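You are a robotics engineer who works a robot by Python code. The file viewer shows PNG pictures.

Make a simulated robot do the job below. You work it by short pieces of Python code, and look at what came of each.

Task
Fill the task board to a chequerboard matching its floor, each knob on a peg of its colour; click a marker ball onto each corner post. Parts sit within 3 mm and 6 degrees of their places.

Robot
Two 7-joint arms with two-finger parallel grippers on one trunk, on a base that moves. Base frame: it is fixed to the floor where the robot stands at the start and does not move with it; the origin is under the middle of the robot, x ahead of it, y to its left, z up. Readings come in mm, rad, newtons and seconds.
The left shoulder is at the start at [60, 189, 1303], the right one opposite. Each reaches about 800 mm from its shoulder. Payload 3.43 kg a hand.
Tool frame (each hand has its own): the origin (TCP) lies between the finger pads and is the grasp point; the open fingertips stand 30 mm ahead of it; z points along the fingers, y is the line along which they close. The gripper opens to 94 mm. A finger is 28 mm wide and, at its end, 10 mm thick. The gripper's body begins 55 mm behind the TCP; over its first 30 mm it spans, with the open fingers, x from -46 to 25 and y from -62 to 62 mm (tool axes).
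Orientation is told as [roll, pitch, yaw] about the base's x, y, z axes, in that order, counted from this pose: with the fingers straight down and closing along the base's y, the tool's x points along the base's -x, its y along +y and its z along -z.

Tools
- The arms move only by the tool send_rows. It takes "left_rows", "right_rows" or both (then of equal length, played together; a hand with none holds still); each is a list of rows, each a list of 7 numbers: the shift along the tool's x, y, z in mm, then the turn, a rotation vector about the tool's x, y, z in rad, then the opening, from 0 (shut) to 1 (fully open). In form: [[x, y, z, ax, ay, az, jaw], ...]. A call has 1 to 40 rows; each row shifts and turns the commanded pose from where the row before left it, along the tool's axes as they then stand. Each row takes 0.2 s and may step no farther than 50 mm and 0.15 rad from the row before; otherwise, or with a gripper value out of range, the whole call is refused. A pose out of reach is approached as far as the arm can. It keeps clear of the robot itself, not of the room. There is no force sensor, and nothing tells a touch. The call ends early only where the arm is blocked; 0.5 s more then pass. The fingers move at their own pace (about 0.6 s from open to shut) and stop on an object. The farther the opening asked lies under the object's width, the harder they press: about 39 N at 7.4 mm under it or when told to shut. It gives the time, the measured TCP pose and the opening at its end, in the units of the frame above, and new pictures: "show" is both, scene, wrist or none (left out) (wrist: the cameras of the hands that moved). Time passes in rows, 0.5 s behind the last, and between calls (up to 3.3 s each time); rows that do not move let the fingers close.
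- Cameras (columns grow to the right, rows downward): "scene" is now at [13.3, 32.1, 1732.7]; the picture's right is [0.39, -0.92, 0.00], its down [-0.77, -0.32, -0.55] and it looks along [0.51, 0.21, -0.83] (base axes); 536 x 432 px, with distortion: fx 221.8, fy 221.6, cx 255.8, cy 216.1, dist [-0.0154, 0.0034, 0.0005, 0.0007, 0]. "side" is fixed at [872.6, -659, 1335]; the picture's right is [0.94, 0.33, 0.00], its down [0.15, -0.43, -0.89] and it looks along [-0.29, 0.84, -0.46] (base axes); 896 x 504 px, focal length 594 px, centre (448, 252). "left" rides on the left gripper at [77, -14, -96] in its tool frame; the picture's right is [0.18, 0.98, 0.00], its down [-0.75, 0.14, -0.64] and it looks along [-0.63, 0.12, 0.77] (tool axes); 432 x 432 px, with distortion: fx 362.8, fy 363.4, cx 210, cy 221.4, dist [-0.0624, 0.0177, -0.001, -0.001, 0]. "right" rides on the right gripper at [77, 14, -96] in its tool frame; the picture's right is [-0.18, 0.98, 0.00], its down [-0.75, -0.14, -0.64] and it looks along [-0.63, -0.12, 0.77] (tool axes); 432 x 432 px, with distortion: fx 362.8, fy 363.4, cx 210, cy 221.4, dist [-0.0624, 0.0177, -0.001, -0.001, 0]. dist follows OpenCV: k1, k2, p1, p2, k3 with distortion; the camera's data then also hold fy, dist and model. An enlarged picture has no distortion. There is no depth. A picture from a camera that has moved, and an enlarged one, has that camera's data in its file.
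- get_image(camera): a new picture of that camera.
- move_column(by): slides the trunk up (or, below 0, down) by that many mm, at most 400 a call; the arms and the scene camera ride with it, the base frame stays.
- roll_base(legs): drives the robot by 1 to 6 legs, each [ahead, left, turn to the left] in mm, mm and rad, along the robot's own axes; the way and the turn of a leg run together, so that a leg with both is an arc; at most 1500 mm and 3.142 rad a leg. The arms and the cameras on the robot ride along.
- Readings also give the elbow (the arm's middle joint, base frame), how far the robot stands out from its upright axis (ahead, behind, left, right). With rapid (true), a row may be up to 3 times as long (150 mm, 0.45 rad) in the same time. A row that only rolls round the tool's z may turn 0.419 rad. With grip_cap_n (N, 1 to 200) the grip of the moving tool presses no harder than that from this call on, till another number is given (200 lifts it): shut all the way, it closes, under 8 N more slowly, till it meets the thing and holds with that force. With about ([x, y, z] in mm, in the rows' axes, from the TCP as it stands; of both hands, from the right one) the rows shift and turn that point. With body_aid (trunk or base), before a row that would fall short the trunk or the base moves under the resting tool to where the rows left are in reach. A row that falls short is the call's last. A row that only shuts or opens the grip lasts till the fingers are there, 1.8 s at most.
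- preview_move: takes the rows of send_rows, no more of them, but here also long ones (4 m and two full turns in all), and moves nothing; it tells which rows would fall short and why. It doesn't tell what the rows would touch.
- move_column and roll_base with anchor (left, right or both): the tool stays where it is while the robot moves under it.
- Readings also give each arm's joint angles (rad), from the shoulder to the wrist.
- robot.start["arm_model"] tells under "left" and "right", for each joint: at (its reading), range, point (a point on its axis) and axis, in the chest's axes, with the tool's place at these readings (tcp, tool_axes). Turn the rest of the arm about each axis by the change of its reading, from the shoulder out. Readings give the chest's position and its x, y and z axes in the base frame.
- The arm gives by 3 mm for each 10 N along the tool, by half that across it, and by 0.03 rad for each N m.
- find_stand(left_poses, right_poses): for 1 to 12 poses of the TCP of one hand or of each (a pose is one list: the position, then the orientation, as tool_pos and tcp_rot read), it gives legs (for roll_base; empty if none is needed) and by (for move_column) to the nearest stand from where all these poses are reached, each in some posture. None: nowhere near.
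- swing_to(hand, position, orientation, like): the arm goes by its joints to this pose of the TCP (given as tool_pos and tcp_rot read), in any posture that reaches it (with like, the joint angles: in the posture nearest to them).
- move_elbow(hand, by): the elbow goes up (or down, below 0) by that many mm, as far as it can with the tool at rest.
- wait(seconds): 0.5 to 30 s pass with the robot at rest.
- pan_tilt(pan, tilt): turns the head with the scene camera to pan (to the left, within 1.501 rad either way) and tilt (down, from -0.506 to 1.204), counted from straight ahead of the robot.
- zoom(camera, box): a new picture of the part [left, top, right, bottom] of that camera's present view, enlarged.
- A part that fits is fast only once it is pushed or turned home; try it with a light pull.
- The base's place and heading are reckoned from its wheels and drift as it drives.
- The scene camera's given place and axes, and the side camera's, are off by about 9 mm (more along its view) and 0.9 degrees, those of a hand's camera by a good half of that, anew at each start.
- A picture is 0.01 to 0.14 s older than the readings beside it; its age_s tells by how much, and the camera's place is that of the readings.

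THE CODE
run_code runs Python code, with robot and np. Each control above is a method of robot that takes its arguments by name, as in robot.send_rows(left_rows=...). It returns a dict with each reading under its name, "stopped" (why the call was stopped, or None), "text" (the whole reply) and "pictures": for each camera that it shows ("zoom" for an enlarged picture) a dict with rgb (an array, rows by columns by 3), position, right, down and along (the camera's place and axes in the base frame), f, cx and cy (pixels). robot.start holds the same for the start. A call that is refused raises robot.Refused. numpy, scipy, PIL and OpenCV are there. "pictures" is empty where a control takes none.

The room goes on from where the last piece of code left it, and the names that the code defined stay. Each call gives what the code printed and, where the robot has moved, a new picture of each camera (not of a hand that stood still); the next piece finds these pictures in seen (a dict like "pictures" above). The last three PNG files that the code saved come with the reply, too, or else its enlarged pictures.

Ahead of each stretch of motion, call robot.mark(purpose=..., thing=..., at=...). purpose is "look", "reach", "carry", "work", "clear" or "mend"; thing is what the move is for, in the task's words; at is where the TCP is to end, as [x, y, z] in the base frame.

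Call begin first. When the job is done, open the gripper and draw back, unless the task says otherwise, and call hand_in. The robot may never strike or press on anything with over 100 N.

Request:
begin()

```text
The code runs in /workdir/runs/start0.
time_s: 0.0
left_tool_pos: [258.1, 488.9, 1149.8]
left_tcp_rot: [-0.002, 0.003, 0.001]
left_grip_width: 94.3
left_joint angles: [0.988, 0.295, 0.384, 1.848, 0.0, 0.614, -0.988]
left_elbow: [155.1, 334.7, 1558.0]
right_tool_pos: [346.2, -57.3, 1112.2]
right_tcp_rot: [-0.002, 0.002, 0.002]
right_grip_width: 93.9
right_joint angles: [-0.429, 0.321, 0.361, 2.068, 0.0, 0.393, 0.428]
right_elbow: [220.0, -114.4, 1555.8]
trunk travel left (down, up): [-875.0, 115.0]
robot x, y, heading: [0.8, -1.4, 0.0]
stands out: [398.0, 230.0, 550.0, 274.0]
chest position: [0.8, 1.9, 1302.7]
chest axes: [[1.0, 0.0, -0.0009], [0.0, 1.0, -0.0012], [0.0009, 0.0012, 1.0]]
head pan, tilt: [0.396, 0.984]
at 0 s; pictures: scene, right, left, side
```

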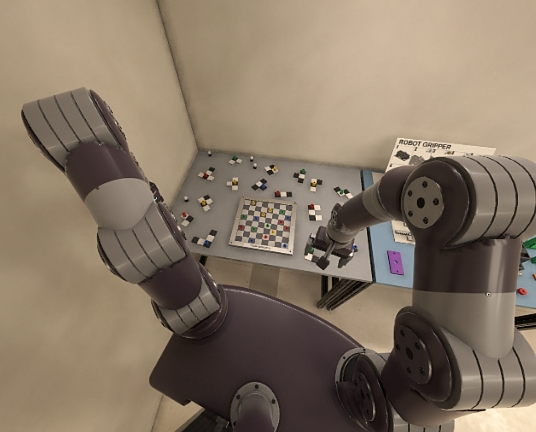

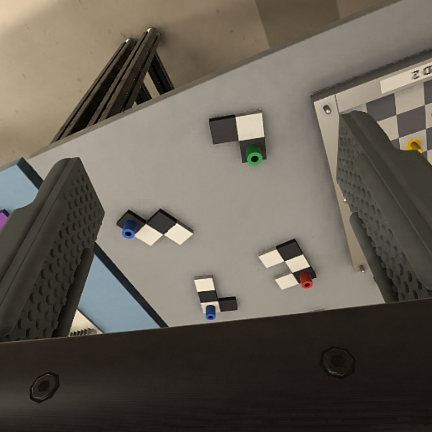

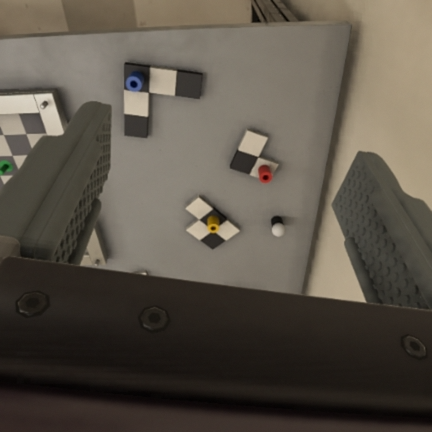

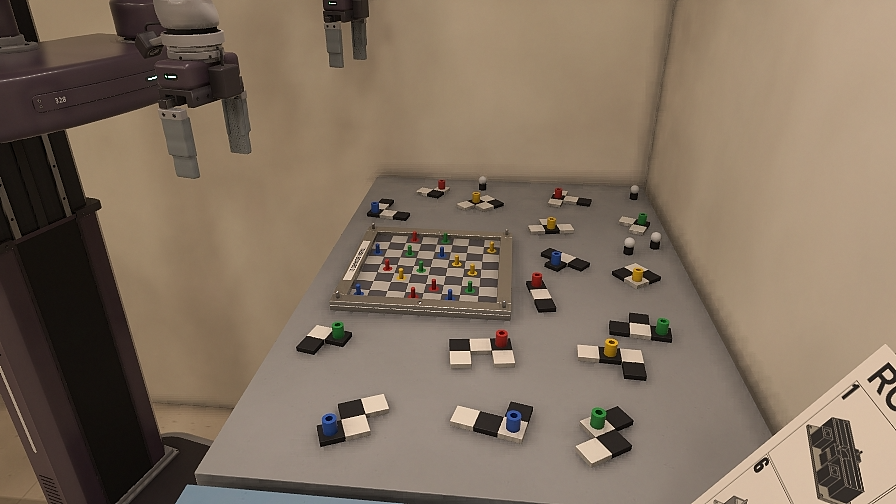

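```python
import numpy as np, cv2, json
from PIL import Image
print(robot.start.keys())
for k,v in robot.start.items():
    if k not in ('pictures','text'): print(k, v)
for k,v in robot.start['pictures'].items():
    print(k, {a:b for a,b in v.items() if a!='rgb'})
z=robot.zoom(camera='side',box=[320,215,530,325])
print({a:b for a,b in z['pictures']['zoom'].items() if a!='rgb'}, z['pictures']['zoom']['rgb'].shape)
z2=robot.zoom(camera='scene',box=[170,140,370,280])
print({a:b for a,b in z2['pictures']['zoom'].items() if a!='rgb'}, z2['pictures']['zoom']['rgb'].shape)
```

```text
dict_keys(['stopped', 'text', 'time_s', 'left_tool_pos', 'left_tcp_rot', 'left_grip_width', 'left_joint angles', 'left_elbow', 'right_tool_pos', 'right_tcp_rot', 'right_grip_width', 'right_joint angles', 'right_elbow', 'trunk travel left (down, up)', 'robot x, y, heading', 'stands out', 'chest position', 'chest axes', 'head pan, tilt', 'pictures', 'arm_model'])
stopped None
time_s 0.0
left_tool_pos [258.1, 488.9, 1149.8]
left_tcp_rot [-0.002, 0.003, 0.001]
left_grip_width 94.3
left_joint angles [0.988, 0.295, 0.384, 1.848, 0.0, 0.614, -0.988]
left_elbow [155.1, 334.7, 1558.0]
right_tool_pos [346.2, -57.3, 1112.2]
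right_tcp_rot [-0.002, 0.002, 0.002]
right_grip_width 93.9
right_joint angles [-0.429, 0.321, 0.361, 2.068, 0.0, 0.393, 0.428]
right_elbow [220.0, -114.4, 1555.8]
trunk travel left (down, up) [-875.0, 115.0]
robot x, y, heading [0.8, -1.4, 0.0]
stands out [398.0, 230.0, 550.0, 274.0]
chest position [0.8, 1.9, 1302.7]
chest axes [[1.0, 0.0, -0.0009], [0.0, 1.0, -0.0012], [0.0009, 0.0012, 1.0]]
head pan, tilt [0.396, 0.984]
arm_model {'left': {'at': [0.98803, 0.29426, 0.38327, 1.84883, -0.00035, 0.61523, -0.98786], 'range': [[-2.25147, 2.25147], [-0.31416, 2.70526], [-0.45379, 1.65806], [0.03491, 2.56563], [-2.86234, 2.86234], [-2.00713, 0.95993], [-3.00197, 3.00197]], 'point': [[58.9, 187.3, -99.3], [58.8, 187.2, 0.7], [84.0, 225.5, 152.7], [153.5, 331.0, 254.9], [196.6, 396.4, 204.3], [255.2, 485.2, 54.3], [255.3, 485.3, -15.7]], 'axis': [[-0.0009, -0.0012, 1.0], [-0.835, 0.5503, -0.0001], [-0.835, 0.5503, -0.0001], [-0.835, 0.5503, -0.0001], [-0.3184, -0.483, 0.8157], [-0.8348, 0.5505, 0.0001], [-0.0009, -0.0014, 1.0]], 'slides': [False, False, False, False, False, False, False], 'tcp': [255.4, 485.5, -150.7], 'tool_axes': [[-1.0, 0.0, -0.0009], [0.0, 1.0, 0.0014], [0.0009, 0.0014, -1.0]]}, 'right': {'at': [-0.42865, 0.32079, 0.36059, 2.06804, 0.00052, 0.39218, 0.42813], 'range': [[-2.25147, 2.25147], [-0.31416, 2.70526], [-0.45379, 1.65806], [0.03491, 2.56563], [-2.86234, 2.86234], [-2.00713, 0.95993], [-3.00197, 3.00197]], 'point': [[58.9, -190.3, -99.8], [58.8, -190.5, 0.2], [104.2, -169.8, 151.0], [219.5, -117.2, 252.6], [278.8, -90.0, 186.0], [342.9, -60.6, 16.1], [343.0, -60.5, -53.9]], 'axis': [[0.0009, 0.0012, -1.0], [-0.4156, 0.9095, 0.0007], [-0.4156, 0.9095, 0.0007], [-0.4156, 0.9095, 0.0007], [0.3485, 0.16, -0.9235], [-0.4153, 0.9097, 0.0009], [0.0009, 0.0014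, -1.0]], 'slides': [False, False, False, False, False, False, False], 'tcp': [343.1, -60.3, -188.9], 'tool_axes': [[-1.0, -0.0001, -0.0009], [-0.0001, 1.0, 0.0014], [0.0009, 0.0014, -1.0]]}}
scene {'position': array([  13.3,   32.1, 1732.7]), 'right': array([ 3.859e-01, -9.225e-01,  8.000e-04]), 'down': array([-0.7688, -0.3221, -0.5524]), 'along': array([ 0.5098,  0.2126, -0.8336]), 'f': 221.8, 'cx': 255.8, 'cy': 216.1, 'fy': 221.6, 'dist': array([-0.0154,  0.0034,  0.0005,  0.0007,  0.    ]), 'model': 'radial', 'age_s': 0.021}
right {'position': array([ 267.9,  -42.8, 1210.2]), 'right': array([ 0.1831,  0.9831, -0.0013]), 'down': array([ 0.7545, -0.1397,  0.6412]), 'along': array([ 0.6302, -0.1184, -0.7674]), 'f': 362.8, 'cx': 210.0, 'cy': 221.4, 'fy': 363.4, 'dist': array([-0.0624,  0.0177, -0.001 , -0.001 ,  0.    ]), 'model': 'radial', 'age_s': 0.018}
left {'position': array([ 180.6,  474.4, 1247.3]), 'right': array([-0.1839,  0.9829, -0.0015]), 'down': array([0.7544, 0.1421, 0.6409]), 'along': array([ 0.6302,  0.1167, -0.7677]), 'f': 362.8, 'cx': 210.0, 'cy': 221.4, 'fy': 363.4, 'dist': array([-0.0624,  0.0177, -0.001 , -0.001 ,  0.    ]), 'model': 'radial', 'age_s': 0.021}
side {'position': array([ 872.6, -659. , 1335. ]), 'right': array([0.9444, 0.3288, 0.    ]), 'down': array([ 0.15  , -0.4307, -0.8899]), 'along': array([-0.2926,  0.8405, -0.4561]), 'f': 593.7, 'cx': 448.0, 'cy': 252.0, 'age_s': 0.05}
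{'position': array([ 872.6, -659. , 1335. ]), 'right': array([0.9444, 0.3288, 0.    ]), 'down': array([ 0.15  , -0.4307, -0.8899]), 'along': array([-0.2926,  0.8405, -0.4561]), 'f': 2533.1, 'cx': 546.1, 'cy': 175.2, 'age_s': 0.05} (504, 896, 3)
{'position': array([  13.3,   32.1, 1732.7]), 'right': array([ 3.859e-01, -9.225e-01,  8.000e-04]), 'down': array([-0.7688, -0.3221, -0.5524]), 'along': array([ 0.5098,  0.2126, -0.8336]), 'f': 591.5, 'cx': 229.9, 'cy': 233.4, 'age_s': 0.021} (434, 536, 3)
at 0 s; pictures: 002_zoom.png, 003_zoom.png
```

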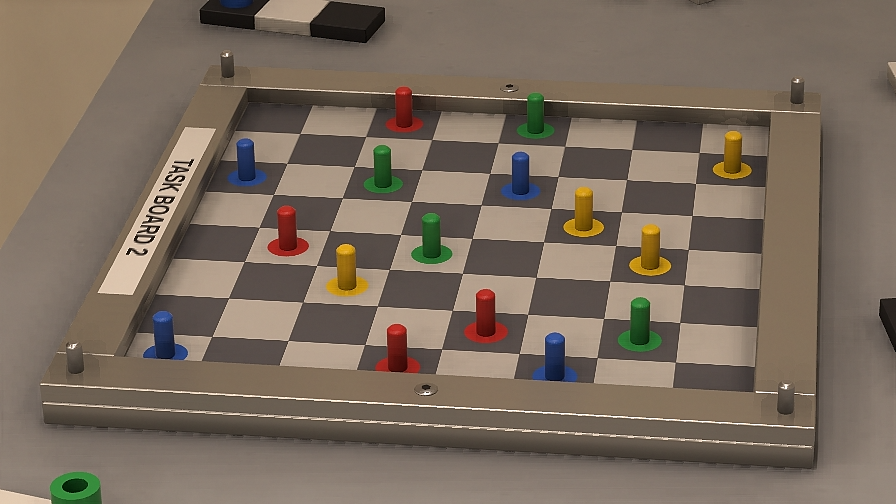

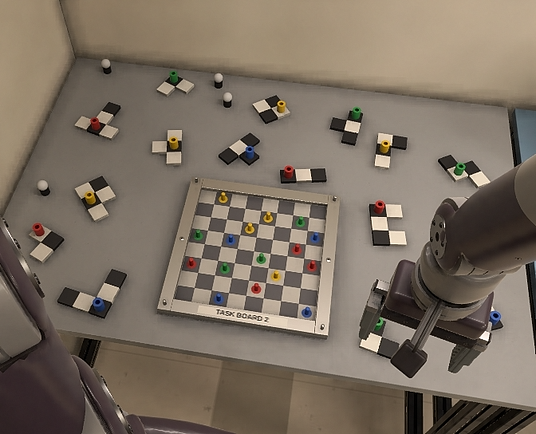

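```python
import pickle, os
def zoom(cam, box):
    return robot.zoom(camera=cam, box=[float(b) for b in box])['pictures']['zoom']
def mosaic(cam, box, k=6):
    """stitch zooms to one ideal pinhole picture at k times magnification"""
    W,H = {'side':(896,504),'scene':(536,432),'left':(432,432),'right':(432,432)}[cam]
    w,h = W/k, H/k
    tiles=[]
    nx=int(np.ceil((box[2]-box[0])/(w*0.97))); ny=int(np.ceil((box[3]-box[1])/(h*0.97)))
    for x0 in np.linspace(box[0],box[2]-w,nx) if nx>1 else [box[0]]:
        for y0 in np.linspace(box[1],box[3]-h,ny) if ny>1 else [box[1]]:
            tiles.append(zoom(cam,[x0,y0,x0+w,y0+h]))
    return tiles
t=zoom('scene',[220,190,220+536/6,190+72])
print({a:b for a,b in t.items() if a!='rgb'},t['rgb'].shape)
t2=zoom('scene',[300,190,300+536/6,190+72])
print({a:b for a,b in t2.items() if a!='rgb'},t2['rgb'].shape)
t3=zoom('side',[300,190,300+896/6,190+84])
print({a:b for a,b in t3.items() if a!='rgb'},t3['rgb'].shape)
```

```text
{'position': array([  13.3,   32.1, 1732.7]), 'right': array([ 3.859e-01, -9.225e-01,  8.000e-04]), 'down': array([-0.7688, -0.3221, -0.5524]), 'along': array([ 0.5098,  0.2126, -0.8336]), 'f': 1329.9, 'cx': 215.0, 'cy': 157.3, 'age_s': 0.021} (434, 536, 3)
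{'position': array([  13.3,   32.1, 1732.7]), 'right': array([ 3.859e-01, -9.225e-01,  8.000e-04]), 'down': array([-0.7688, -0.3221, -0.5524]), 'along': array([ 0.5098,  0.2126, -0.8336]), 'f': 1323.5, 'cx': -263.8, 'cy': 157.8, 'age_s': 0.021} (434, 536, 3)
{'position': array([ 872.6, -659. , 1335. ]), 'right': array([0.9444, 0.3288, 0.    ]), 'down': array([ 0.15  , -0.4307, -0.8899]), 'along': array([-0.2926,  0.8405, -0.4561]), 'f': 3562.2, 'cx': 888.1, 'cy': 372.0, 'age_s': 0.05} (504, 896, 3)
at 0 s; pictures: 004_zoom.png, 005_zoom.png, 006_zoom.png
```

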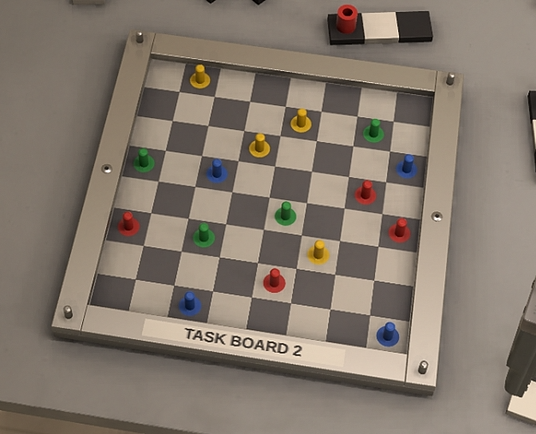

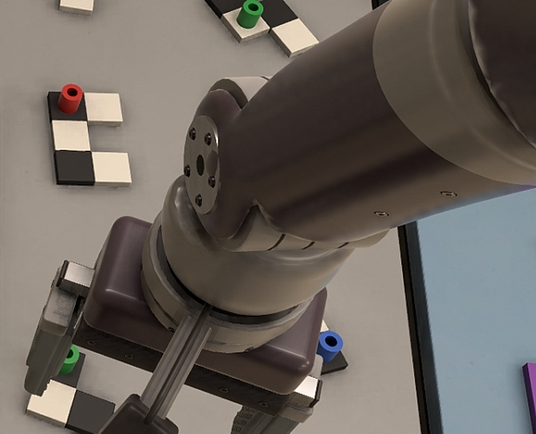

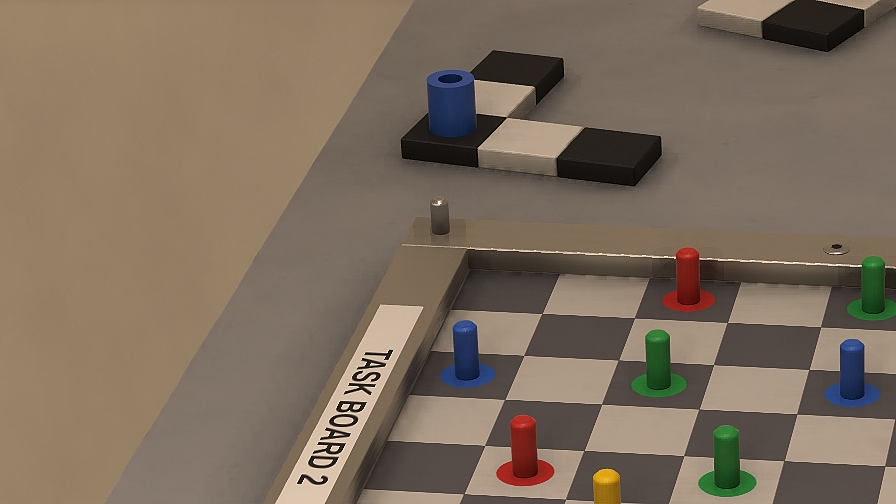

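```python
lib = r'''
import numpy as np, cv2, pickle
from PIL import Image
from scipy.spatial.transform import Rotation as Rot
def camR(c): 
    R=np.array([c['right'],c['down'],c['along']],float)
    U,S,Vt=np.linalg.svd(R); return U@Vt
def proj(c,P):
    P=np.asarray(P,float); q=(P-c['position'])@camR(c).T
    x=q[...,0]/q[...,2]; y=q[...,1]/q[...,2]
    if 'dist' in c and c['dist'] is not None:
        k1,k2,p1,p2,k3=c['dist']; r2=x*x+y*y; g=1+k1*r2+k2*r2*r2+k3*r2**3
        x,y=x*g+2*p1*x*y+p2*(r2+2*x*x), y*g+p1*(r2+2*y*y)+2*p2*x*y
    return np.stack([c['f']*x+c['cx'], c.get('fy',c['f'])*y+c['cy']],-1)
def ray(c,uv):
    uv=np.asarray(uv,float); x=(uv[...,0]-c['cx'])/c['f']; y=(uv[...,1]-c['cy'])/c.get('fy',c['f'])
    if 'dist' in c and c['dist'] is not None:
        k1,k2,p1,p2,k3=c['dist']; x0,y0=x,y
        for _ in range(20):
            r2=x*x+y*y; g=1+k1*r2+k2*r2*r2+k3*r2**3
            x,y=(x0-2*p1*x*y-p2*(r2+2*x*x))/g,(y0-p1*(r2+2*y*y)-2*p2*x*y)/g
    d=np.stack([x,y,np.ones_like(x)],-1)@camR(c)
    return d/np.linalg.norm(d,axis=-1,keepdims=True)
def onz(c,uv,z):
    d=ray(c,uv); t=(z-c['position'][2])/d[...,2]
    return c['position']+d*t[...,None]
def tri(obs):
    A=np.zeros((3,3)); b=np.zeros(3)
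    for c,uv in obs:
        d=ray(c,uv); M=np.eye(3)-np.outer(d,d); A+=M; b+=M@c['position']
    P=np.linalg.solve(A,b)
    return P,[float(np.linalg.norm(np.cross(P-c['position'],ray(c,uv)))) for c,uv in obs]
def top(tiles,z,xr,yr,s=2.0):
    """top view: picture right = -y, picture up = +x"""
    if isinstance(tiles,dict): tiles=[tiles]
    xs=np.arange(xr[1],xr[0],-1/s); ys=np.arange(yr[1],yr[0],-1/s)
    X,Y=np.meshgrid(xs,ys,indexing='ij'); P=np.stack([X,Y,np.full_like(X,z)],-1)
    out=np.zeros(X.shape+(3,),np.uint8); best=np.zeros(X.shape)
    for c in tiles:
        uv=proj(c,P).astype(np.float32); h,w=c['rgb'].shape[:2]
        m=np.minimum(np.minimum(uv[...,0],w-1-uv[...,0]),np.minimum(uv[...,1],h-1-uv[...,1]))
        m[((P-c['position'])@camR(c)[2])<=0]=-1
        im=cv2.remap(np.ascontiguousarray(c['rgb']),uv[...,0],uv[...,1],cv2.INTER_LINEAR)
        k=m>best; out[k]=im[k]; best[k]=m[k]
    return out
def save(name,im): Image.fromarray(np.ascontiguousarray(im)).save(name)
'''
open('lib.py','w').write(lib); exec(lib)
T0={}
T0['scene']=mosaic('scene',[170,140,380,285])
T0['side']=mosaic('side',[280,165,700,480],k=5)
T0['left']=mosaic('left',[0,0,432,310],k=3)
T0['right']=mosaic('right',[0,0,432,340],k=3)
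pickle.dump(T0,open('T0.pkl','wb'))
print({k:len(v) for k,v in T0.items()})
sc=t; sd=z['pictures']['zoom']
# screws and posts tops
pairs={'post_nl':((67.5,309),(226.5,54)),'post_fl':((139.5,35),(797.5,81)),'post_fr':((450.5,75),(786,385)),'post_nr':((423,364),(74,345)),'screwL':((107,168.5),(509.5,87.5)),'screwR':((437,216),(426,389))}
for k,(a,b) in pairs.items(): print(k,tri([(sc,a),(sd,b)]))
```

```text
{'scene': 9, 'side': 12, 'left': 12, 'right': 12}
post_nl (array([383.50756844, 303.32230836, 851.65792085]), [2.8928340193687436, 2.892834019368732])
post_fl (array([639.62458051, 362.11203318, 851.26738109]), [2.4568651043664724, 2.456865104366331])
post_fr (array([699.91807082, 106.83224643, 851.9745364 ]), [2.6657324049574482, 2.6657324049575526])
post_nr (array([443.33037522,  47.90055504, 851.12424997]), [2.5663532977074435, 2.566353297707279])
screwL (array([512.09197297, 332.68546167, 841.64003896]), [3.03607214863467, 3.0360721486348092])
screwR (array([572.05053456,  76.60872145, 841.64892794]), [2.6042556474015712, 2.604255647401579])
at 0 s; pictures: 049_zoom.png, 050_zoom.png, 051_zoom.png
```

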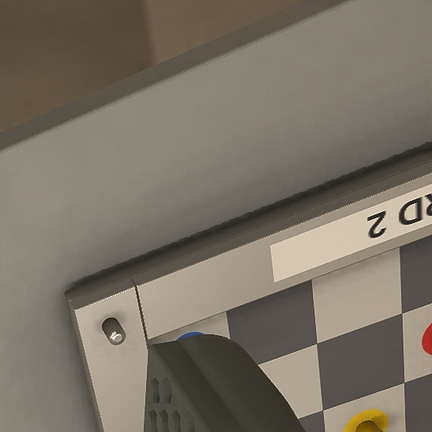

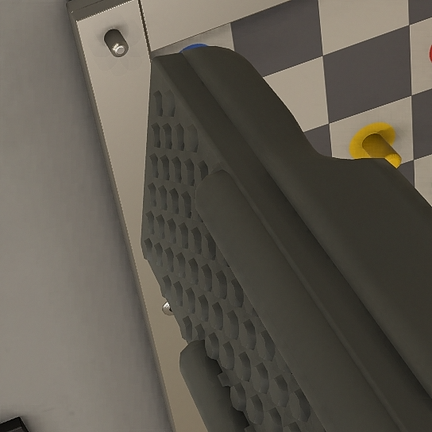

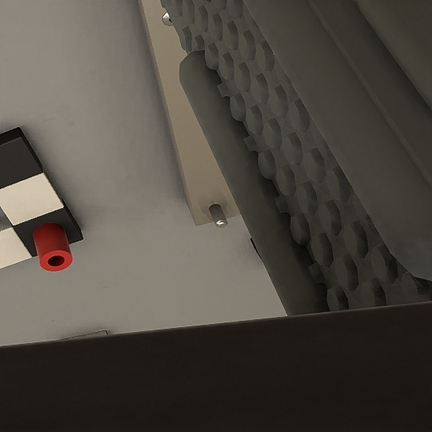

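```python
a=top(T0['scene'],828,(300,1050),(-350,750),s=1.3); save('a.png',a)
b=top(T0['side'],828,(300,1050),(-350,750),s=1.3); save('b.png',b)
```

```text
at 0 s; pictures: a.png, b.png
```

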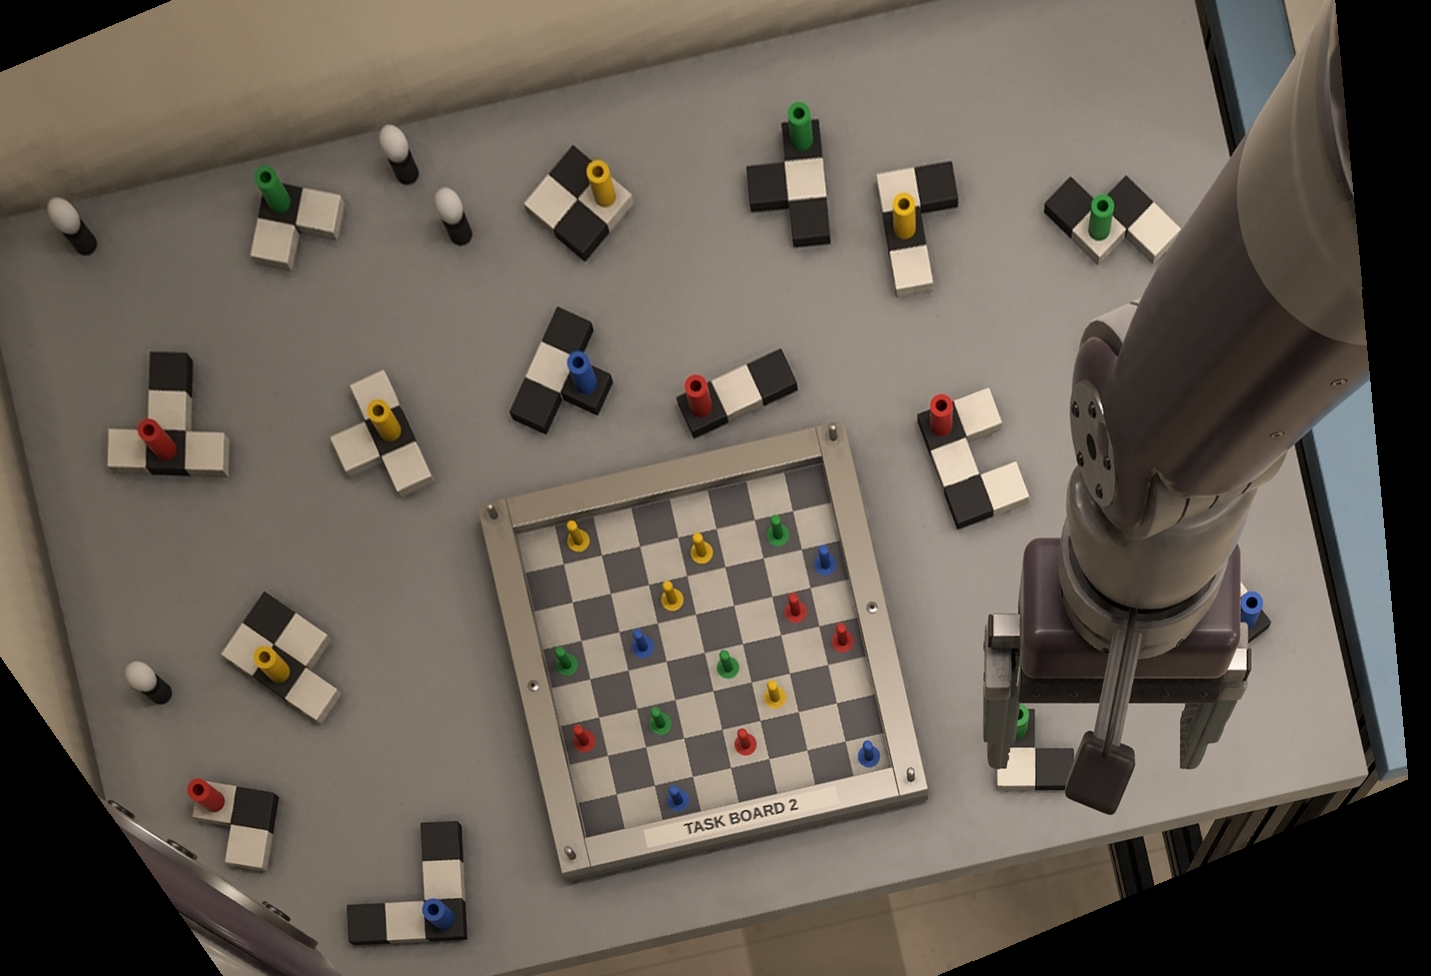

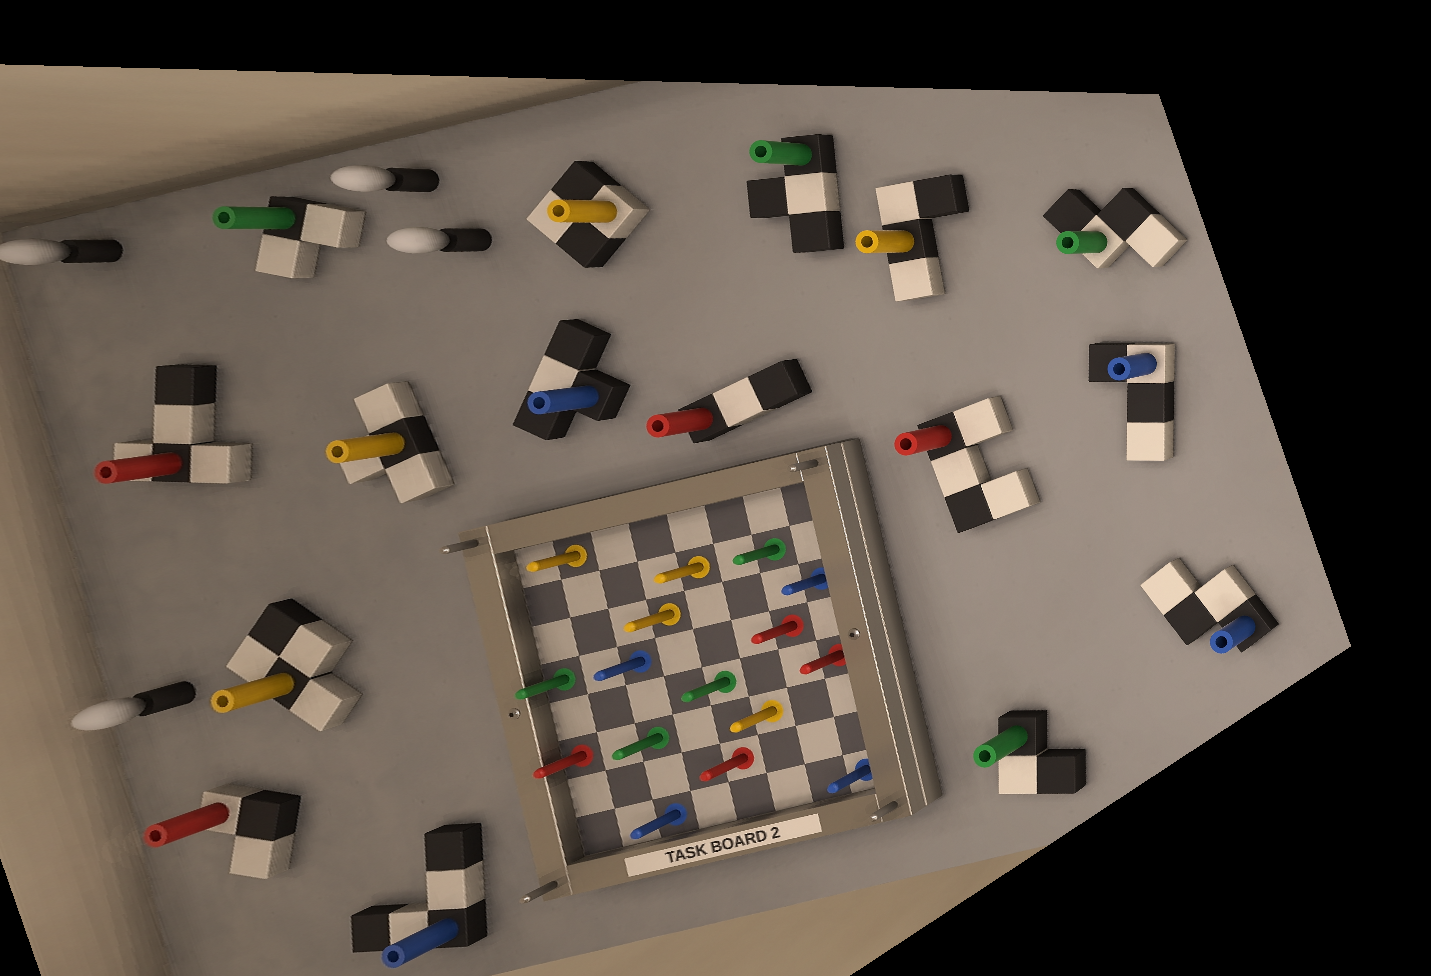

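```python
# cells relative to the knob cell (u right, v up as seen from above), knob cell dark?, colour, rough pixel in a.png of knob cell centre, rough angle of u-axis in the picture (ccw, deg)
PCS={
'G1':dict(c=[(0,0),(1,0),(0,-1)],dark=1,px=(281,204),a=-10),
'Y1':dict(c=[(0,0),(-1,0),(0,1),(-1,1)],dark=0,px=(606,201),a=48),
'G2':dict(c=[(0,0),(0,-1),(0,-2),(-1,-1)],dark=1,px=(802,140),a=5),
'Y2':dict(c=[(0,0),(0,-1),(0,1),(1,1)],dark=1,px=(905,229),a=10),
'G3':dict(c=[(0,0),(0,1),(1,0),(1,-1)],dark=0,px=(1099,233),a=46),
'R1':dict(c=[(0,0),(-1,0),(1,0),(0,1),(0,2)],dark=1,px=(167,449),a=-1),
'Y3':dict(c=[(0,0),(0,1),(0,-1),(-1,0)],dark=1,px=(389,430),a=25),
'B1':dict(c=[(0,0),(-1,0),(-1,1),(-1,-1)],dark=1,px=(586,385),a=-25),
'R2':dict(c=[(0,0),(1,0),(2,0)],dark=1,px=(701,408),a=24),
'R3':dict(c=[(0,0),(1,0),(0,-1),(0,-2),(1,-2)],dark=1,px=(941,424),a=20),
'B2':dict(c=[(0,0),(-1,0),(0,-1),(0,-2)],dark=0,px=(1146,354),a=0),
'B3':dict(c=[(0,0),(0,1),(-1,1),(-1,2)],dark=1,px=(1243,617),a=38),
'G4':dict(c=[(0,0),(0,-1),(1,-1)],dark=1,px=(1016,727),a=0),
'Y4':dict(c=[(0,0),(0,1),(1,0),(1,1),(0,-1)],dark=1,px=(280,673),a=55),
'R4':dict(c=[(0,0),(1,0),(1,-1)],dark=0,px=(215,802),a=-8),
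'B4':dict(c=[(0,0),(-1,0),(-2,0),(0,1),(0,2)],dark=1,px=(444,918),a=2),
}
PEGS={(2,0):'B',(7,0):'B',(4,1):'R',(0,2):'R',(2,2):'G',(5,2):'Y',(4,3):'G',(7,3):'R',(0,4):'G',(2,4):'B',(6,4):'R',(3,5):'Y',(7,5):'B',(4,6):'Y',(6,6):'G',(1,7):'Y'}
def rotc(c,k):
    for _ in range(k%4): c=[(-v,u) for u,v in c]
    return c
opts={}
for n,p in PCS.items():
    opts[n]=[]
    for pg,col in PEGS.items():
        if col!=n[0] or int((pg[0]+pg[1])%2==0)!=p['dark']: continue
        for k in range(4):
            cs=[(pg[0]+u,pg[1]+v) for u,v in rotc(p['c'],k)]
            if all(0<=u<8 and 0<=v<8 for u,v in cs) and sum(c in PEGS for c in cs)==1: opts[n].append((pg,k,frozenset(cs)))
sols=[]
def solve(rem,used,cur):
    if not rem: sols.append(dict(cur)); return
    n=min(rem,key=lambda n:sum(not(o[2]&used) for o in opts[n]))
    for o in opts[n]:
        if not o[2]&used:
            cur[n]=o; solve(rem-{n},used|o[2],cur); del cur[n]
solve(set(PCS),frozenset(),{})
print(len(sols))
for s in sols[:5]:
    g={c:n for n,o in s.items() for c in o[2]}
    for v in range(7,-1,-1): print(' '.join(g[(u,v)]+('*' if (u,v) in PEGS else ' ') for u in range(8)))
    print({n:o[:2] for n,o in s.items()})
save('a.png',zoom('side',[440,390,545,449])['rgb'])
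save('b.png',zoom('side',[600,222,680,267])['rgb'])
save('c.png',zoom('right',[200,100,285,185])['rgb'])
```

```text
1
Y3  Y3* Y3  Y4  Y4  G4  G4  B4 
G2  Y3  Y2  Y4  Y4* Y4  G4* B4 
G2  G2  Y2  Y2* Y2  B4  B4  B4*
G2* B3  B3* G3  R2  R2  R2* R1 
B3  B3  G1  G3  G3* R1  R1  R1*
R3* R3  G1* G1  G3  Y1* Y1  R1 
R3  B1  B1  B1  R4* Y1  Y1  B2 
R3  R3  B1* R4  R4  B2  B2  B2*
{'B2': ((7, 0), 3), 'R4': ((4, 1), 3), 'R3': ((0, 2), 0), 'G2': ((0, 4), 2), 'B1': ((2, 0), 3), 'B3': ((2, 4), 1), 'B4': ((7, 5), 0), 'R1': ((7, 3), 1), 'R2': ((6, 4), 2), 'G3': ((4, 3), 2), 'G4': ((6, 6), 2), 'G1': ((2, 2), 1), 'Y1': ((5, 2), 2), 'Y4': ((4, 6), 1), 'Y3': ((1, 7), 1), 'Y2': ((3, 5), 1)}
at 0 s; pictures: a.png, b.png, c.png
```

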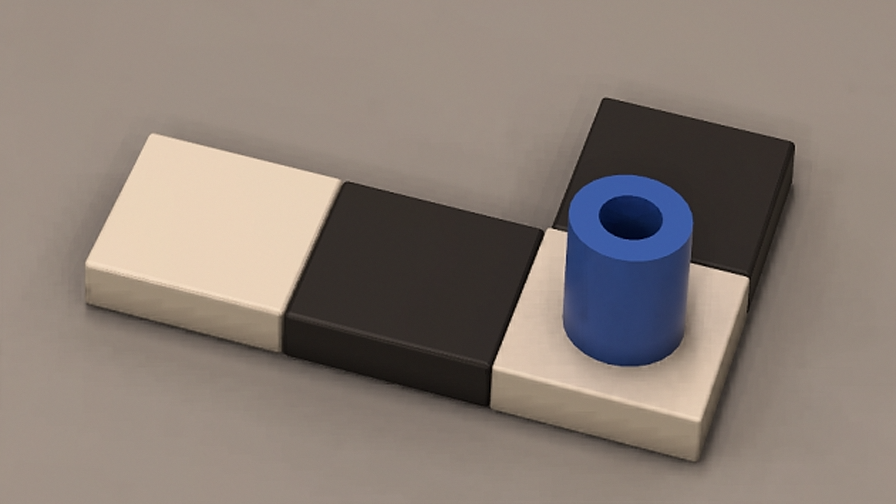

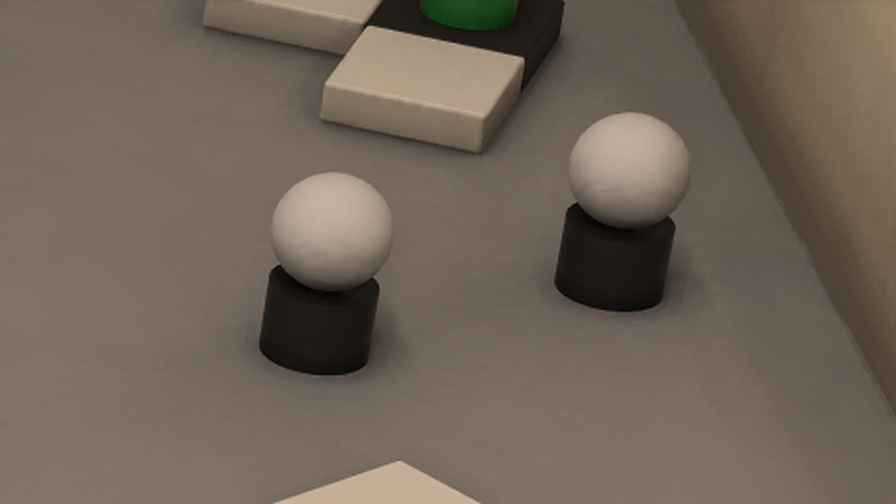

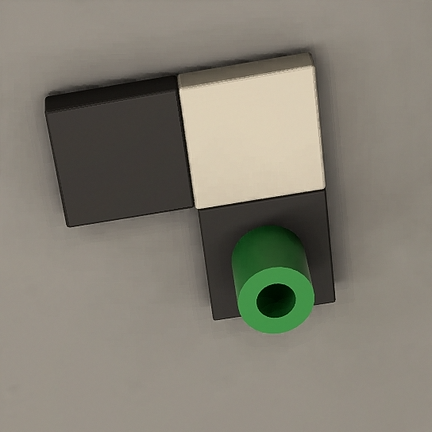

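```python
SOL=sols[0]
lib2 = r'''
from scipy.optimize import least_squares
from scipy.ndimage import map_coordinates, gaussian_filter
def T(R=None,t=None):
    M=np.eye(4)
    if R is not None: M[:3,:3]=R
    if t is not None: M[:3,3]=t
    return M
def Rz(a): return Rot.from_rotvec([0,0,a]).as_matrix()
def X(M,P): return np.asarray(P,float)@M[:3,:3].T+M[:3,3]
def V(v): return T(Rot.from_rotvec(v[3:6]).as_matrix(),v[:3])
def unV(M): return np.r_[M[:3,3],Rot.from_matrix(M[:3,:3]).as_rotvec()]
inv=np.linalg.inv
def camT(c): return T(camR(c).T,c['position'])
def withT(c,M):
    d=dict(c); d['position']=M[:3,3].copy(); d['right'],d['down'],d['along']=M[:3,0].copy(),M[:3,1].copy(),M[:3,2].copy(); return d
def gray(c):
    if 'g' not in c: c['g']=cv2.cvtColor(np.ascontiguousarray(c['rgb']),cv2.COLOR_RGB2GRAY).astype(np.float32)
    return c['g']
def cell(u,v,z=0.): return np.array([(u-3.5)*30,(v-3.5)*30,z])
def saddle(c,B,p,r=4.5,n=19,search=4.0):
    """find a chequer corner near board point p (B: board->world); works in the rectified plane. returns uv,score"""
    g=gray(c); s=6.; R=r+search; k=np.arange(-R*s,R*s+.1)/s
    xx,yy=np.meshgrid(k,k); P=np.stack([xx+p[0],yy+p[1],np.full_like(xx,p[2])],-1)
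    uv=proj(c,X(B,P)).astype(np.float32); h,w=g.shape
    if uv[...,0].min()<0 or uv[...,1].min()<0 or uv[...,0].max()>w-1 or uv[...,1].max()>h-1: return None,0
    im=cv2.remap(g,uv[...,0],uv[...,1],cv2.INTER_CUBIC)
    kk=np.arange(-r*s,r*s+.1)/s; a,b=np.meshgrid(kk,kk)
    tp=(np.tanh(a/0.5)*np.tanh(b/0.5)).astype(np.float32)
    if (round(p[0]/30)+round(p[1]/30))%2==0: tp=-tp
    m=cv2.matchTemplate(im,tp,cv2.TM_CCOEFF_NORMED); _,sc,_,(i,j)=cv2.minMaxLoc(m)
    if not(0<i<m.shape[1]-1 and 0<j<m.shape[0]-1): return None,0
    di=.5*(m[j,i-1]-m[j,i+1])/(m[j,i-1]-2*m[j,i]+m[j,i+1]); dj=.5*(m[j-1,i]-m[j+1,i])/(m[j-1,i]-2*m[j,i]+m[j+1,i])
    q=np.array([p[0]+(i+di)/s-search,p[1]+(j+dj)/s-search,p[2]])
    return proj(c,X(B,q)),sc
CORN=[np.array([30.*i,30.*j,0]) for i in range(-3,4) for j in range(-3,4)]
def corners(tiles,B,search=4.,thr=0.93):
    o=[]
    for c in tiles:
        for p in CORN:
            uv,s=saddle(c,B,p,search=search)
            if uv is not None and s>thr: o.append((c,p,uv,s))
    return o
def fitB(o,B):
    def f(v): 
        M=B@V(v); return np.concatenate([(proj(c,X(M,p))-uv)/c['f']*np.linalg.norm(X(M,p)-c['position']) for c,p,uv,s in o])
    r=least_squares(f,np.zeros(6),loss='soft_l1',f_scale=0.15,x_scale=[1,1,1,.01,.01,.01])
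    return B@V(r.x),np.sqrt(np.mean(r.fun**2))
'''
open('lib2.py','w').write(lib2); exec(lib2)
B0=T(Rz(np.radians(13.1-90)),[541.6,205,829])
Bc={}
for cam in ['scene','side']:
    tl=T0[cam]+([t] if cam=='scene' else [z['pictures']['zoom']])
    B=B0
    for srch in (12,4,3):
        o=corners(tl,B,search=srch,thr=0.9); B,e=fitB(o,B); print(cam,len(o),round(e,3),np.round(B[:3,3],2),np.round(Rot.from_matrix(B[:3,:3]).as_euler('xyz',degrees=True),3))
    Bc[cam]=B
```

```text
scene 161 0.075 [545.43 207.34 832.48] [  0.405  -0.19  -77.139]
scene 173 0.08 [545.43 207.34 832.5 ] [  0.407  -0.191 -77.134]
scene 173 0.08 [545.43 207.34 832.49] [  0.407  -0.191 -77.134]
side 138 0.023 [538.9  205.73 830.76] [ -0.098  -0.119 -76.751]
side 150 0.023 [538.9  205.72 830.76] [ -0.098  -0.121 -76.751]
side 150 0.023 [538.9  205.72 830.76] [ -0.098  -0.121 -76.751]
at 0 s; pictures: none, as the robot has not moved
```

```python
lib3 = r'''
def piece_edges(cells,d,campos,step=3.0):
    """model edge points (piece frame: origin under knob axis, on the underside). returns P, tangent, kind; d: dims"""
    g,th,R,r,H=d['g'],d['th'],d['R'],d['r'],d['H']
    S=set(cells); P=[];Tn=[];K=[]
    ss=np.arange(-10.5,10.6,step)
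    for (u,v) in cells:
        for n in ((1,0),(-1,0),(0,1),(0,-1)):
            tn=np.array([-n[1],n[0],0.]); nn=np.array([n[0],n[1],0.]); c0=np.array([30.*u,30.*v,0])
            if (u+n[0],v+n[1]) in S:
                if n in((1,0),(0,1)):
                    for s in ss: P.append(c0+15*nn+s*tn+[0,0,th]);Tn.append(tn);K.append(0)
            else:
                for s in ss:
                    p=c0+(15-g)*nn+s*tn
                    P.append(p+[0,0,th]);Tn.append(tn);K.append(1)
                    P.append(p);Tn.append(tn);K.append(2)
    for a in np.arange(0,2*np.pi,np.pi/12):
        e=np.array([np.cos(a),np.sin(a),0]); tn=np.array([-e[1],e[0],0])
        P.append(R*e+[0,0,H]);Tn.append(tn);K.append(3)
        P.append(r*e+[0,0,H]);Tn.append(tn);K.append(4)
    a0=np.arctan2(campos[1],campos[0]); da=np.arccos(min(1,R/np.hypot(campos[0],campos[1])))
    for a in (a0+da,a0-da):
        for zz in np.linspace(0.15,0.85,6):
            P.append(np.array([R*np.cos(a),R*np.sin(a),th+(H-th)*zz]));Tn.append(np.array([0,0,1.]));K.append(5)
    return np.array(P),np.array(Tn),np.array(K)
def hit_box(P,C,lo,hi,t0=0.):
    D=C-P; L=np.linalg.norm(D,axis=1,keepdims=True); D=D/L; D=np.where(np.abs(D)<1e-9,1e-9,D)
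    a=(lo-P)/D; b=(hi-P)/D; tn=np.minimum(a,b).max(1); tf=np.maximum(a,b).min(1)
    return (tf>np.maximum(tn,t0))&(tn<L[:,0])
def hit_cyl(P,C,xy,R,z0,z1):
    out=np.zeros(len(P),bool); D=C-P
    for zz in np.linspace(z0,z1,14):
        t=(zz-P[:,2])/D[:,2]; Q=P[:,:2]+D[:,:2]*t[:,None]
        out|=(t>1e-4)&(np.linalg.norm(Q-xy,axis=1)<R)
    return out
def piece_vis(cells,d,P,Tn,K,C):
    N=np.stack([Tn[:,1],-Tn[:,0],0*Tn[:,0]],1); D=C-P; D/=np.linalg.norm(D,axis=1,keepdims=True)
    facing=(N*D).sum(1); ok=np.ones(len(P),bool)
    ok&=~((K==2)&(facing<0.25)); ok&=~((K==1)&(facing>-0.03))
    ok&=~((K==3)&(facing>0.0))
    ok&=~((K<3)&hit_cyl(P,C,np.zeros(2),d['R']+2,d['th'],d['H']+1))
    for (u,v) in cells:
        ok&=~((K==2)&hit_box(P+N*1.5,C,np.array([30*u-15,30*v-15,0.]),np.array([30*u+15,30*v+15,d['th']+1])))
    return ok
def smooth(c):
    if 'sm' not in c: c['sm']=cv2.GaussianBlur(np.sqrt(c['rgb'].astype(np.float32)*128),(0,0),0.8)
    return c['sm']
def edge_find(c,Pw,Tw,rng_mm,minstr=2.0):
    """for world points with tangents: nearest strong edge along the image normal. returns uv found, normal, px per mm, ok"""
    uv=proj(c,Pw); tv=proj(c,Pw+Tw*0.1)-uv; tv/=np.linalg.norm(tv,axis=1,keepdims=True); n=np.stack([-tv[:,1],tv[:,0]],1)
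    dep=(Pw-c['position'])@c['along']; sc=c['f']/np.maximum(dep,1); im=smooth(c); h,w=im.shape[:2]
    rp=max(2.5,float(np.median(sc))*rng_mm); ks=np.arange(-np.ceil(rp)-1,np.ceil(rp)+1.01,0.5)
    pr=0
    for tt in (-2,-1,0,1,2):
        Q=(uv[:,None]+n[:,None]*ks[None,:,None]+tv[:,None]*tt).astype(np.float32)
        pr=pr+cv2.remap(im,Q[...,0],Q[...,1],cv2.INTER_LINEAR)/5
    G=np.linalg.norm(pr[:,2:]-pr[:,:-2],axis=2); k2=ks[1:-1]
    Wt=G*(1-0.5*(k2/rp)**2)
    i=np.argmax(Wt,1); ar=np.arange(len(uv)); ok=(i>0)&(i<len(k2)-1); i=np.clip(i,1,len(k2)-2)
    for _ in range(2):
        i=np.clip(i+(G[ar,i+1]>G[ar,i]).astype(int)-(G[ar,i-1]>G[ar,i]).astype(int),1,len(k2)-2)
    den=G[ar,i-1]-2*G[ar,i]+G[ar,i+1]; off=k2[i]+0.5*np.clip(0.5*(G[ar,i-1]-G[ar,i+1])/np.where(np.abs(den)<1e-6,-1e-6,den),-1,1)
    m=rp+3; ok&=(uv[:,0]>m)&(uv[:,1]>m)&(uv[:,0]<w-m)&(uv[:,1]<h-m)&(G[ar,i]>minstr)&(dep>20)
    return uv+n*off[:,None],n,sc,ok
def piece_obs(cells,d,M,cams,rng,occ=None,kinds=(0,1,2,3,4,5)):
    obs=[]
    for c in cams:
        uv0=proj(c,M[:3,3]); h,w=c['rgb'].shape[:2]; dep=(M[:3,3]-c['position'])@c['along']
        if dep<10: continue
        mg=c['f']/dep*95
        if not(-mg<uv0[0]<w+mg and -mg<uv0[1]<h+mg): continue
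        C=X(inv(M),c['position']); P,Tn,K=piece_edges(cells,d,C); vis=piece_vis(cells,d,P,Tn,K,C)&np.isin(K,kinds)
        Pw=X(M,P)
        if occ is not None: vis&=~occ(c,Pw)
        uv,n,sc,ok=edge_find(c,Pw,Tn@M[:3,:3].T,rng); ok&=vis
        if ok.sum()>2: obs.append(dict(c=c,C=C,ok=ok,uv=uv[ok],n=n[ok],sc=sc[ok],P=P[ok],K=K[ok]))
    return obs
def obs_res(obs,M,cells=None,d=None):
    r=[]
    for o in obs:
        P=o['P'] if d is None else piece_edges(cells,d,o['C'])[0][o['ok']]
        r.append(((proj(o['c'],X(M,P))-o['uv'])*o['n']).sum(1)/o['sc'])
    return np.concatenate(r) if r else np.zeros(0)
def fit_piece(cells,d,M,cams,free=(0,1,5),rngs=(4,2,1,0.7),occ=None,kinds=(0,1,2,3,4,5),prior=None):
    free=list(free); M0=M
    for rng in rngs:
        obs=piece_obs(cells,d,M,cams,rng,occ,kinds)
        def mk(x):
            v=np.zeros(6); v[free]=x; return M@V(v)
        def f(x):
            r=obs_res(obs,mk(x))
            return r if prior is None else np.r_[r,unV(inv(M0)@mk(x))*prior]
        r=least_squares(f,np.zeros(len(free)),loss='cauchy',f_scale=max(0.12,rng/5),x_scale=np.array([1,1,1,.02,.02,.02])[free]); M=mk(r.x)
    res=obs_res(obs,M)
    return M,dict(n=len(res),med=float(np.median(np.abs(res))),inl=float((np.abs(res)<0.35).mean()),obs=obs)
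def draw(c,pts,col=(255,0,255),im=None,rad=1):
    im=np.ascontiguousarray(c['rgb']).copy() if im is None else im
    for u in proj(c,pts):
        if np.all(np.abs(u)<5000): cv2.circle(im,(int(round(u[0]*16)),int(round(u[1]*16))),int(rad*16),col,-1,cv2.LINE_AA,4)
    return im
def yawof(M): return np.degrees(np.arctan2(M[1,0],M[0,0]))
'''
open('lib3.py','w').write(lib3); exec(lib3)
inB=lambda c,B: withT(c,inv(B)@camT(c))
CS=[inB(c,Bc['scene']) for c in T0['scene']]; CD=[inB(c,Bc['side']) for c in T0['side']]
scB=inB(t,Bc['scene']); sdB=inB(z['pictures']['zoom'],Bc['side'])
for k,(a,b) in pairs.items(): print(k,*[np.round(x,2) for x in tri([(scB,a),(sdB,b)])])
# peg tops
for a,b in [((388,322),(163,313)),((274,269),(287,208)),((200,66),(733,133))]: print('peg',*[np.round(x,2) for x in tri([(scB,a),(sdB,b)])])
# U piece: knob top, corner
s2=inB(t2['pictures']['zoom'] if 'pictures' in t2 else t2,Bc['scene'])
zz=inB(zoom('side',[435,320,525,372]),Bc['side']); save('a.png',zz['rgb'])
```

```text
post_nl [-131.67 -132.05   18.34] [0.33 0.33]
post_fl [-131.51  131.37   17.29] [0.99 0.99]
post_fr [131.61 131.88  17.98] [0.21 0.21]
post_nr [ 131.65 -131.83   18.09] [0.09 0.09]
screwL [-1.3148e+02  1.2000e-01  7.9700e+00] [0.28 0.28]
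screwR [132.42   0.19   8.12] [0.12 0.12]
peg [ 103.86 -103.84   18.19] [1.02 1.02]
peg [ 14.56 -73.91  18.08] [0.66 0.66]
peg [-74.44 105.26  18.33] [0.34 0.34]
at 0 s; pictures: a.png
```

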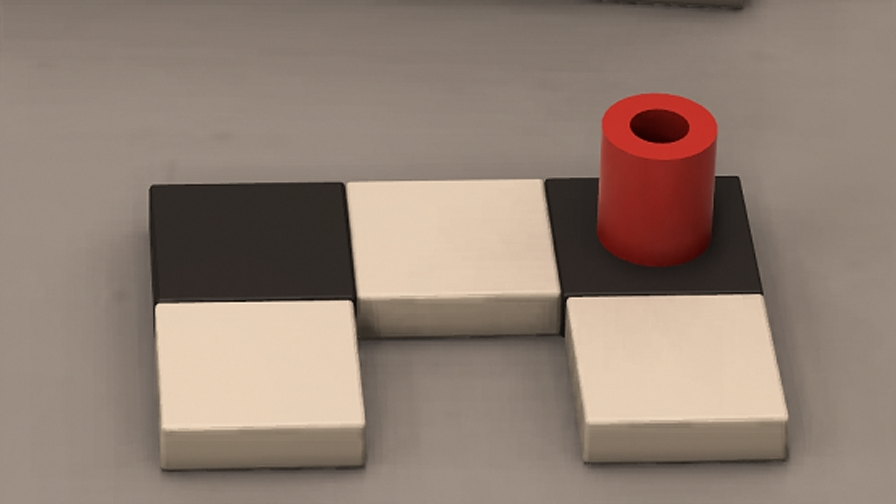

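```python
for nm,a,b in [('knob',(70.5,91),(659.5,126.5)),('corner top',(132,182),(161,429)),('corner top2',(122,121),(788,417))]:
    print(nm,*[np.round(x,2) for x in tri([(s2,a),(zz,b)])])
P,_=tri([(s2,(132,182)),(zz,(161,429))])
for h in range(-16,-5): print(h,np.round(onz(zz,(162,469),h)-P,2))
```

```text
knob [214.58 130.72  16.26] [0.47 0.47]
corner top [269.83  62.4   -2.37] [0. 0.]
corner top2 [259.91 141.01  -9.87] [11.84 11.84]
-16 [ -8.4   -0.65 -13.63]
-15 [ -7.13  -0.52 -12.63]
-14 [ -5.86  -0.4  -11.63]
-13 [ -4.59  -0.28 -10.63]
-12 [-3.33 -0.15 -9.63]
-11 [-2.06 -0.03 -8.63]
-10 [-0.79  0.09 -7.63]
-9 [ 0.48  0.22 -6.63]
-8 [ 1.75  0.34 -5.63]
-7 [ 3.02  0.46 -4.63]
-6 [ 4.29  0.59 -3.63]
at 0 s; pictures: none, as the robot has not moved
```

```python
D=dict(g=0.5,th=7.0,R=8.5,r=4.5,H=26.0); ZT=-9.5
c0=T0['scene'][0]; c0B=CS[0]
PM={}
for n,p in PCS.items():
    Pw=np.array([1050-p['px'][1]/1.3,750-p['px'][0]/1.3,828.])
    q=onz(c0B,proj(c0,Pw),ZT+7); q[2]=ZT
    PM[n]=T(Rz(np.radians(p['a']-12.9)),q)
def armocc(c,Pw): return np.zeros(len(Pw),bool)
for it in range(3):
    allobs={}
    for n,p in PCS.items():
        cams=CD+([] if n in('B2','B3','G4') else CS)
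        PM[n],info=fit_piece(p['c'],D,PM[n],cams,free=(0,1,5) if it==0 or n in('B2','B3','G4') else (0,1,2,5),rngs=(7,6,4,3,2,1,.7) if it==0 else (1,.7))
        allobs[n]=info['obs']
        if it==2: print(n,np.round(PM[n][:3,3],2),round(yawof(PM[n]),2),info['n'],round(info['med'],3),round(info['inl'],2))
    ks=list(D); sel=['R3','R2','B1','Y2','Y3','B4','G2']
    def f(x):
        d=dict(zip(ks,x[:5])); return np.concatenate([obs_res(allobs[n],PM[n]@V(np.r_[x[5+4*i:8+4*i],0,0,x[8+4*i]]),PCS[n]['c'],d) for i,n in enumerate(sel)])
    r=least_squares(f,np.r_[[D[k] for k in ks],np.zeros(4*len(sel))],loss='cauchy',f_scale=.15,max_nfev=12); D=dict(zip(ks,r.x[:5])); print(np.round(r.x[:5],2),np.round(r.x[7::4],2))
im=top(CS,-2.5,(-200,420),(-450,450),s=1.5)
def drawtop(im,pts,xr,yr,s,col):
    for p in pts: cv2.circle(im,(int(round((yr[1]-p[1])*s)),int(round((xr[1]-p[0])*s))),1,col,-1)
im=top(CD,-2.5,(-480,480),(-200,420),s=1.5)
for n in PCS:
    P,Tn,K=piece_edges(PCS[n]['c'],D,np.array([500,0,500.])); drawtop(im,X(PM[n],P[K<2]),(-480,480),(-200,420),1.5,(255,0,255))
save('a.png',np.rot90(im,-1))
```

```text
[ 0.67  7.35  8.44  4.06 26.63] [-0.38 -0.42 -0.42 -0.44 -0.36 -0.38 -0.39]
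[ 0.68  7.36  8.44  4.06 26.64] [-0.01 -0.01 -0.01 -0.01 -0.01 -0.01 -0.01]
G1 [-240.54  409.61  -10.03] -24.46 331 0.141 0.85
Y1 [  3.43 357.46  -9.93] 37.03 266 0.063 0.93
G2 [159.9  365.68  -9.9 ] -7.38 493 0.085 0.96
Y2 [221.48 282.55  -9.95] -2.97 579 0.083 0.91
G3 [366.13 247.94  -9.99] 32.98 420 0.063 0.95
R1 [-368.71  245.74   -9.97] -14.86 445 0.131 0.87
Y3 [-197.2   221.18   -9.88] 11.16 676 0.114 0.87
B1 [-42.88 222.22  -9.94] -37.57 791 0.078 0.98
R2 [ 39.23 185.43  -9.94] 11.97 448 0.093 0.95
R3 [215.55 130.26  -9.9 ] 7.46 714 0.114 0.88
B2 [382.48 148.22  -9.5 ] -13.9 161 0.037 1.0
B3 [410.32 -65.14  -9.5 ] 24.67 158 0.045 0.99
G4 [ 220.64 -107.16   -9.5 ] -12.95 189 0.04 1.0
Y4 [-322.25   60.64   -9.86] 42.41 429 0.106 0.87
R4 [-393.45  -24.8    -9.88] -22.61 432 0.101 0.9
B4 [-241.37 -151.87   -9.89] -10.06 504 0.069 0.95
[ 0.68  7.36  8.44  4.06 26.64] [ 0.  0. -0.  0.  0. -0. -0.]
at 0 s; pictures: a.png
```

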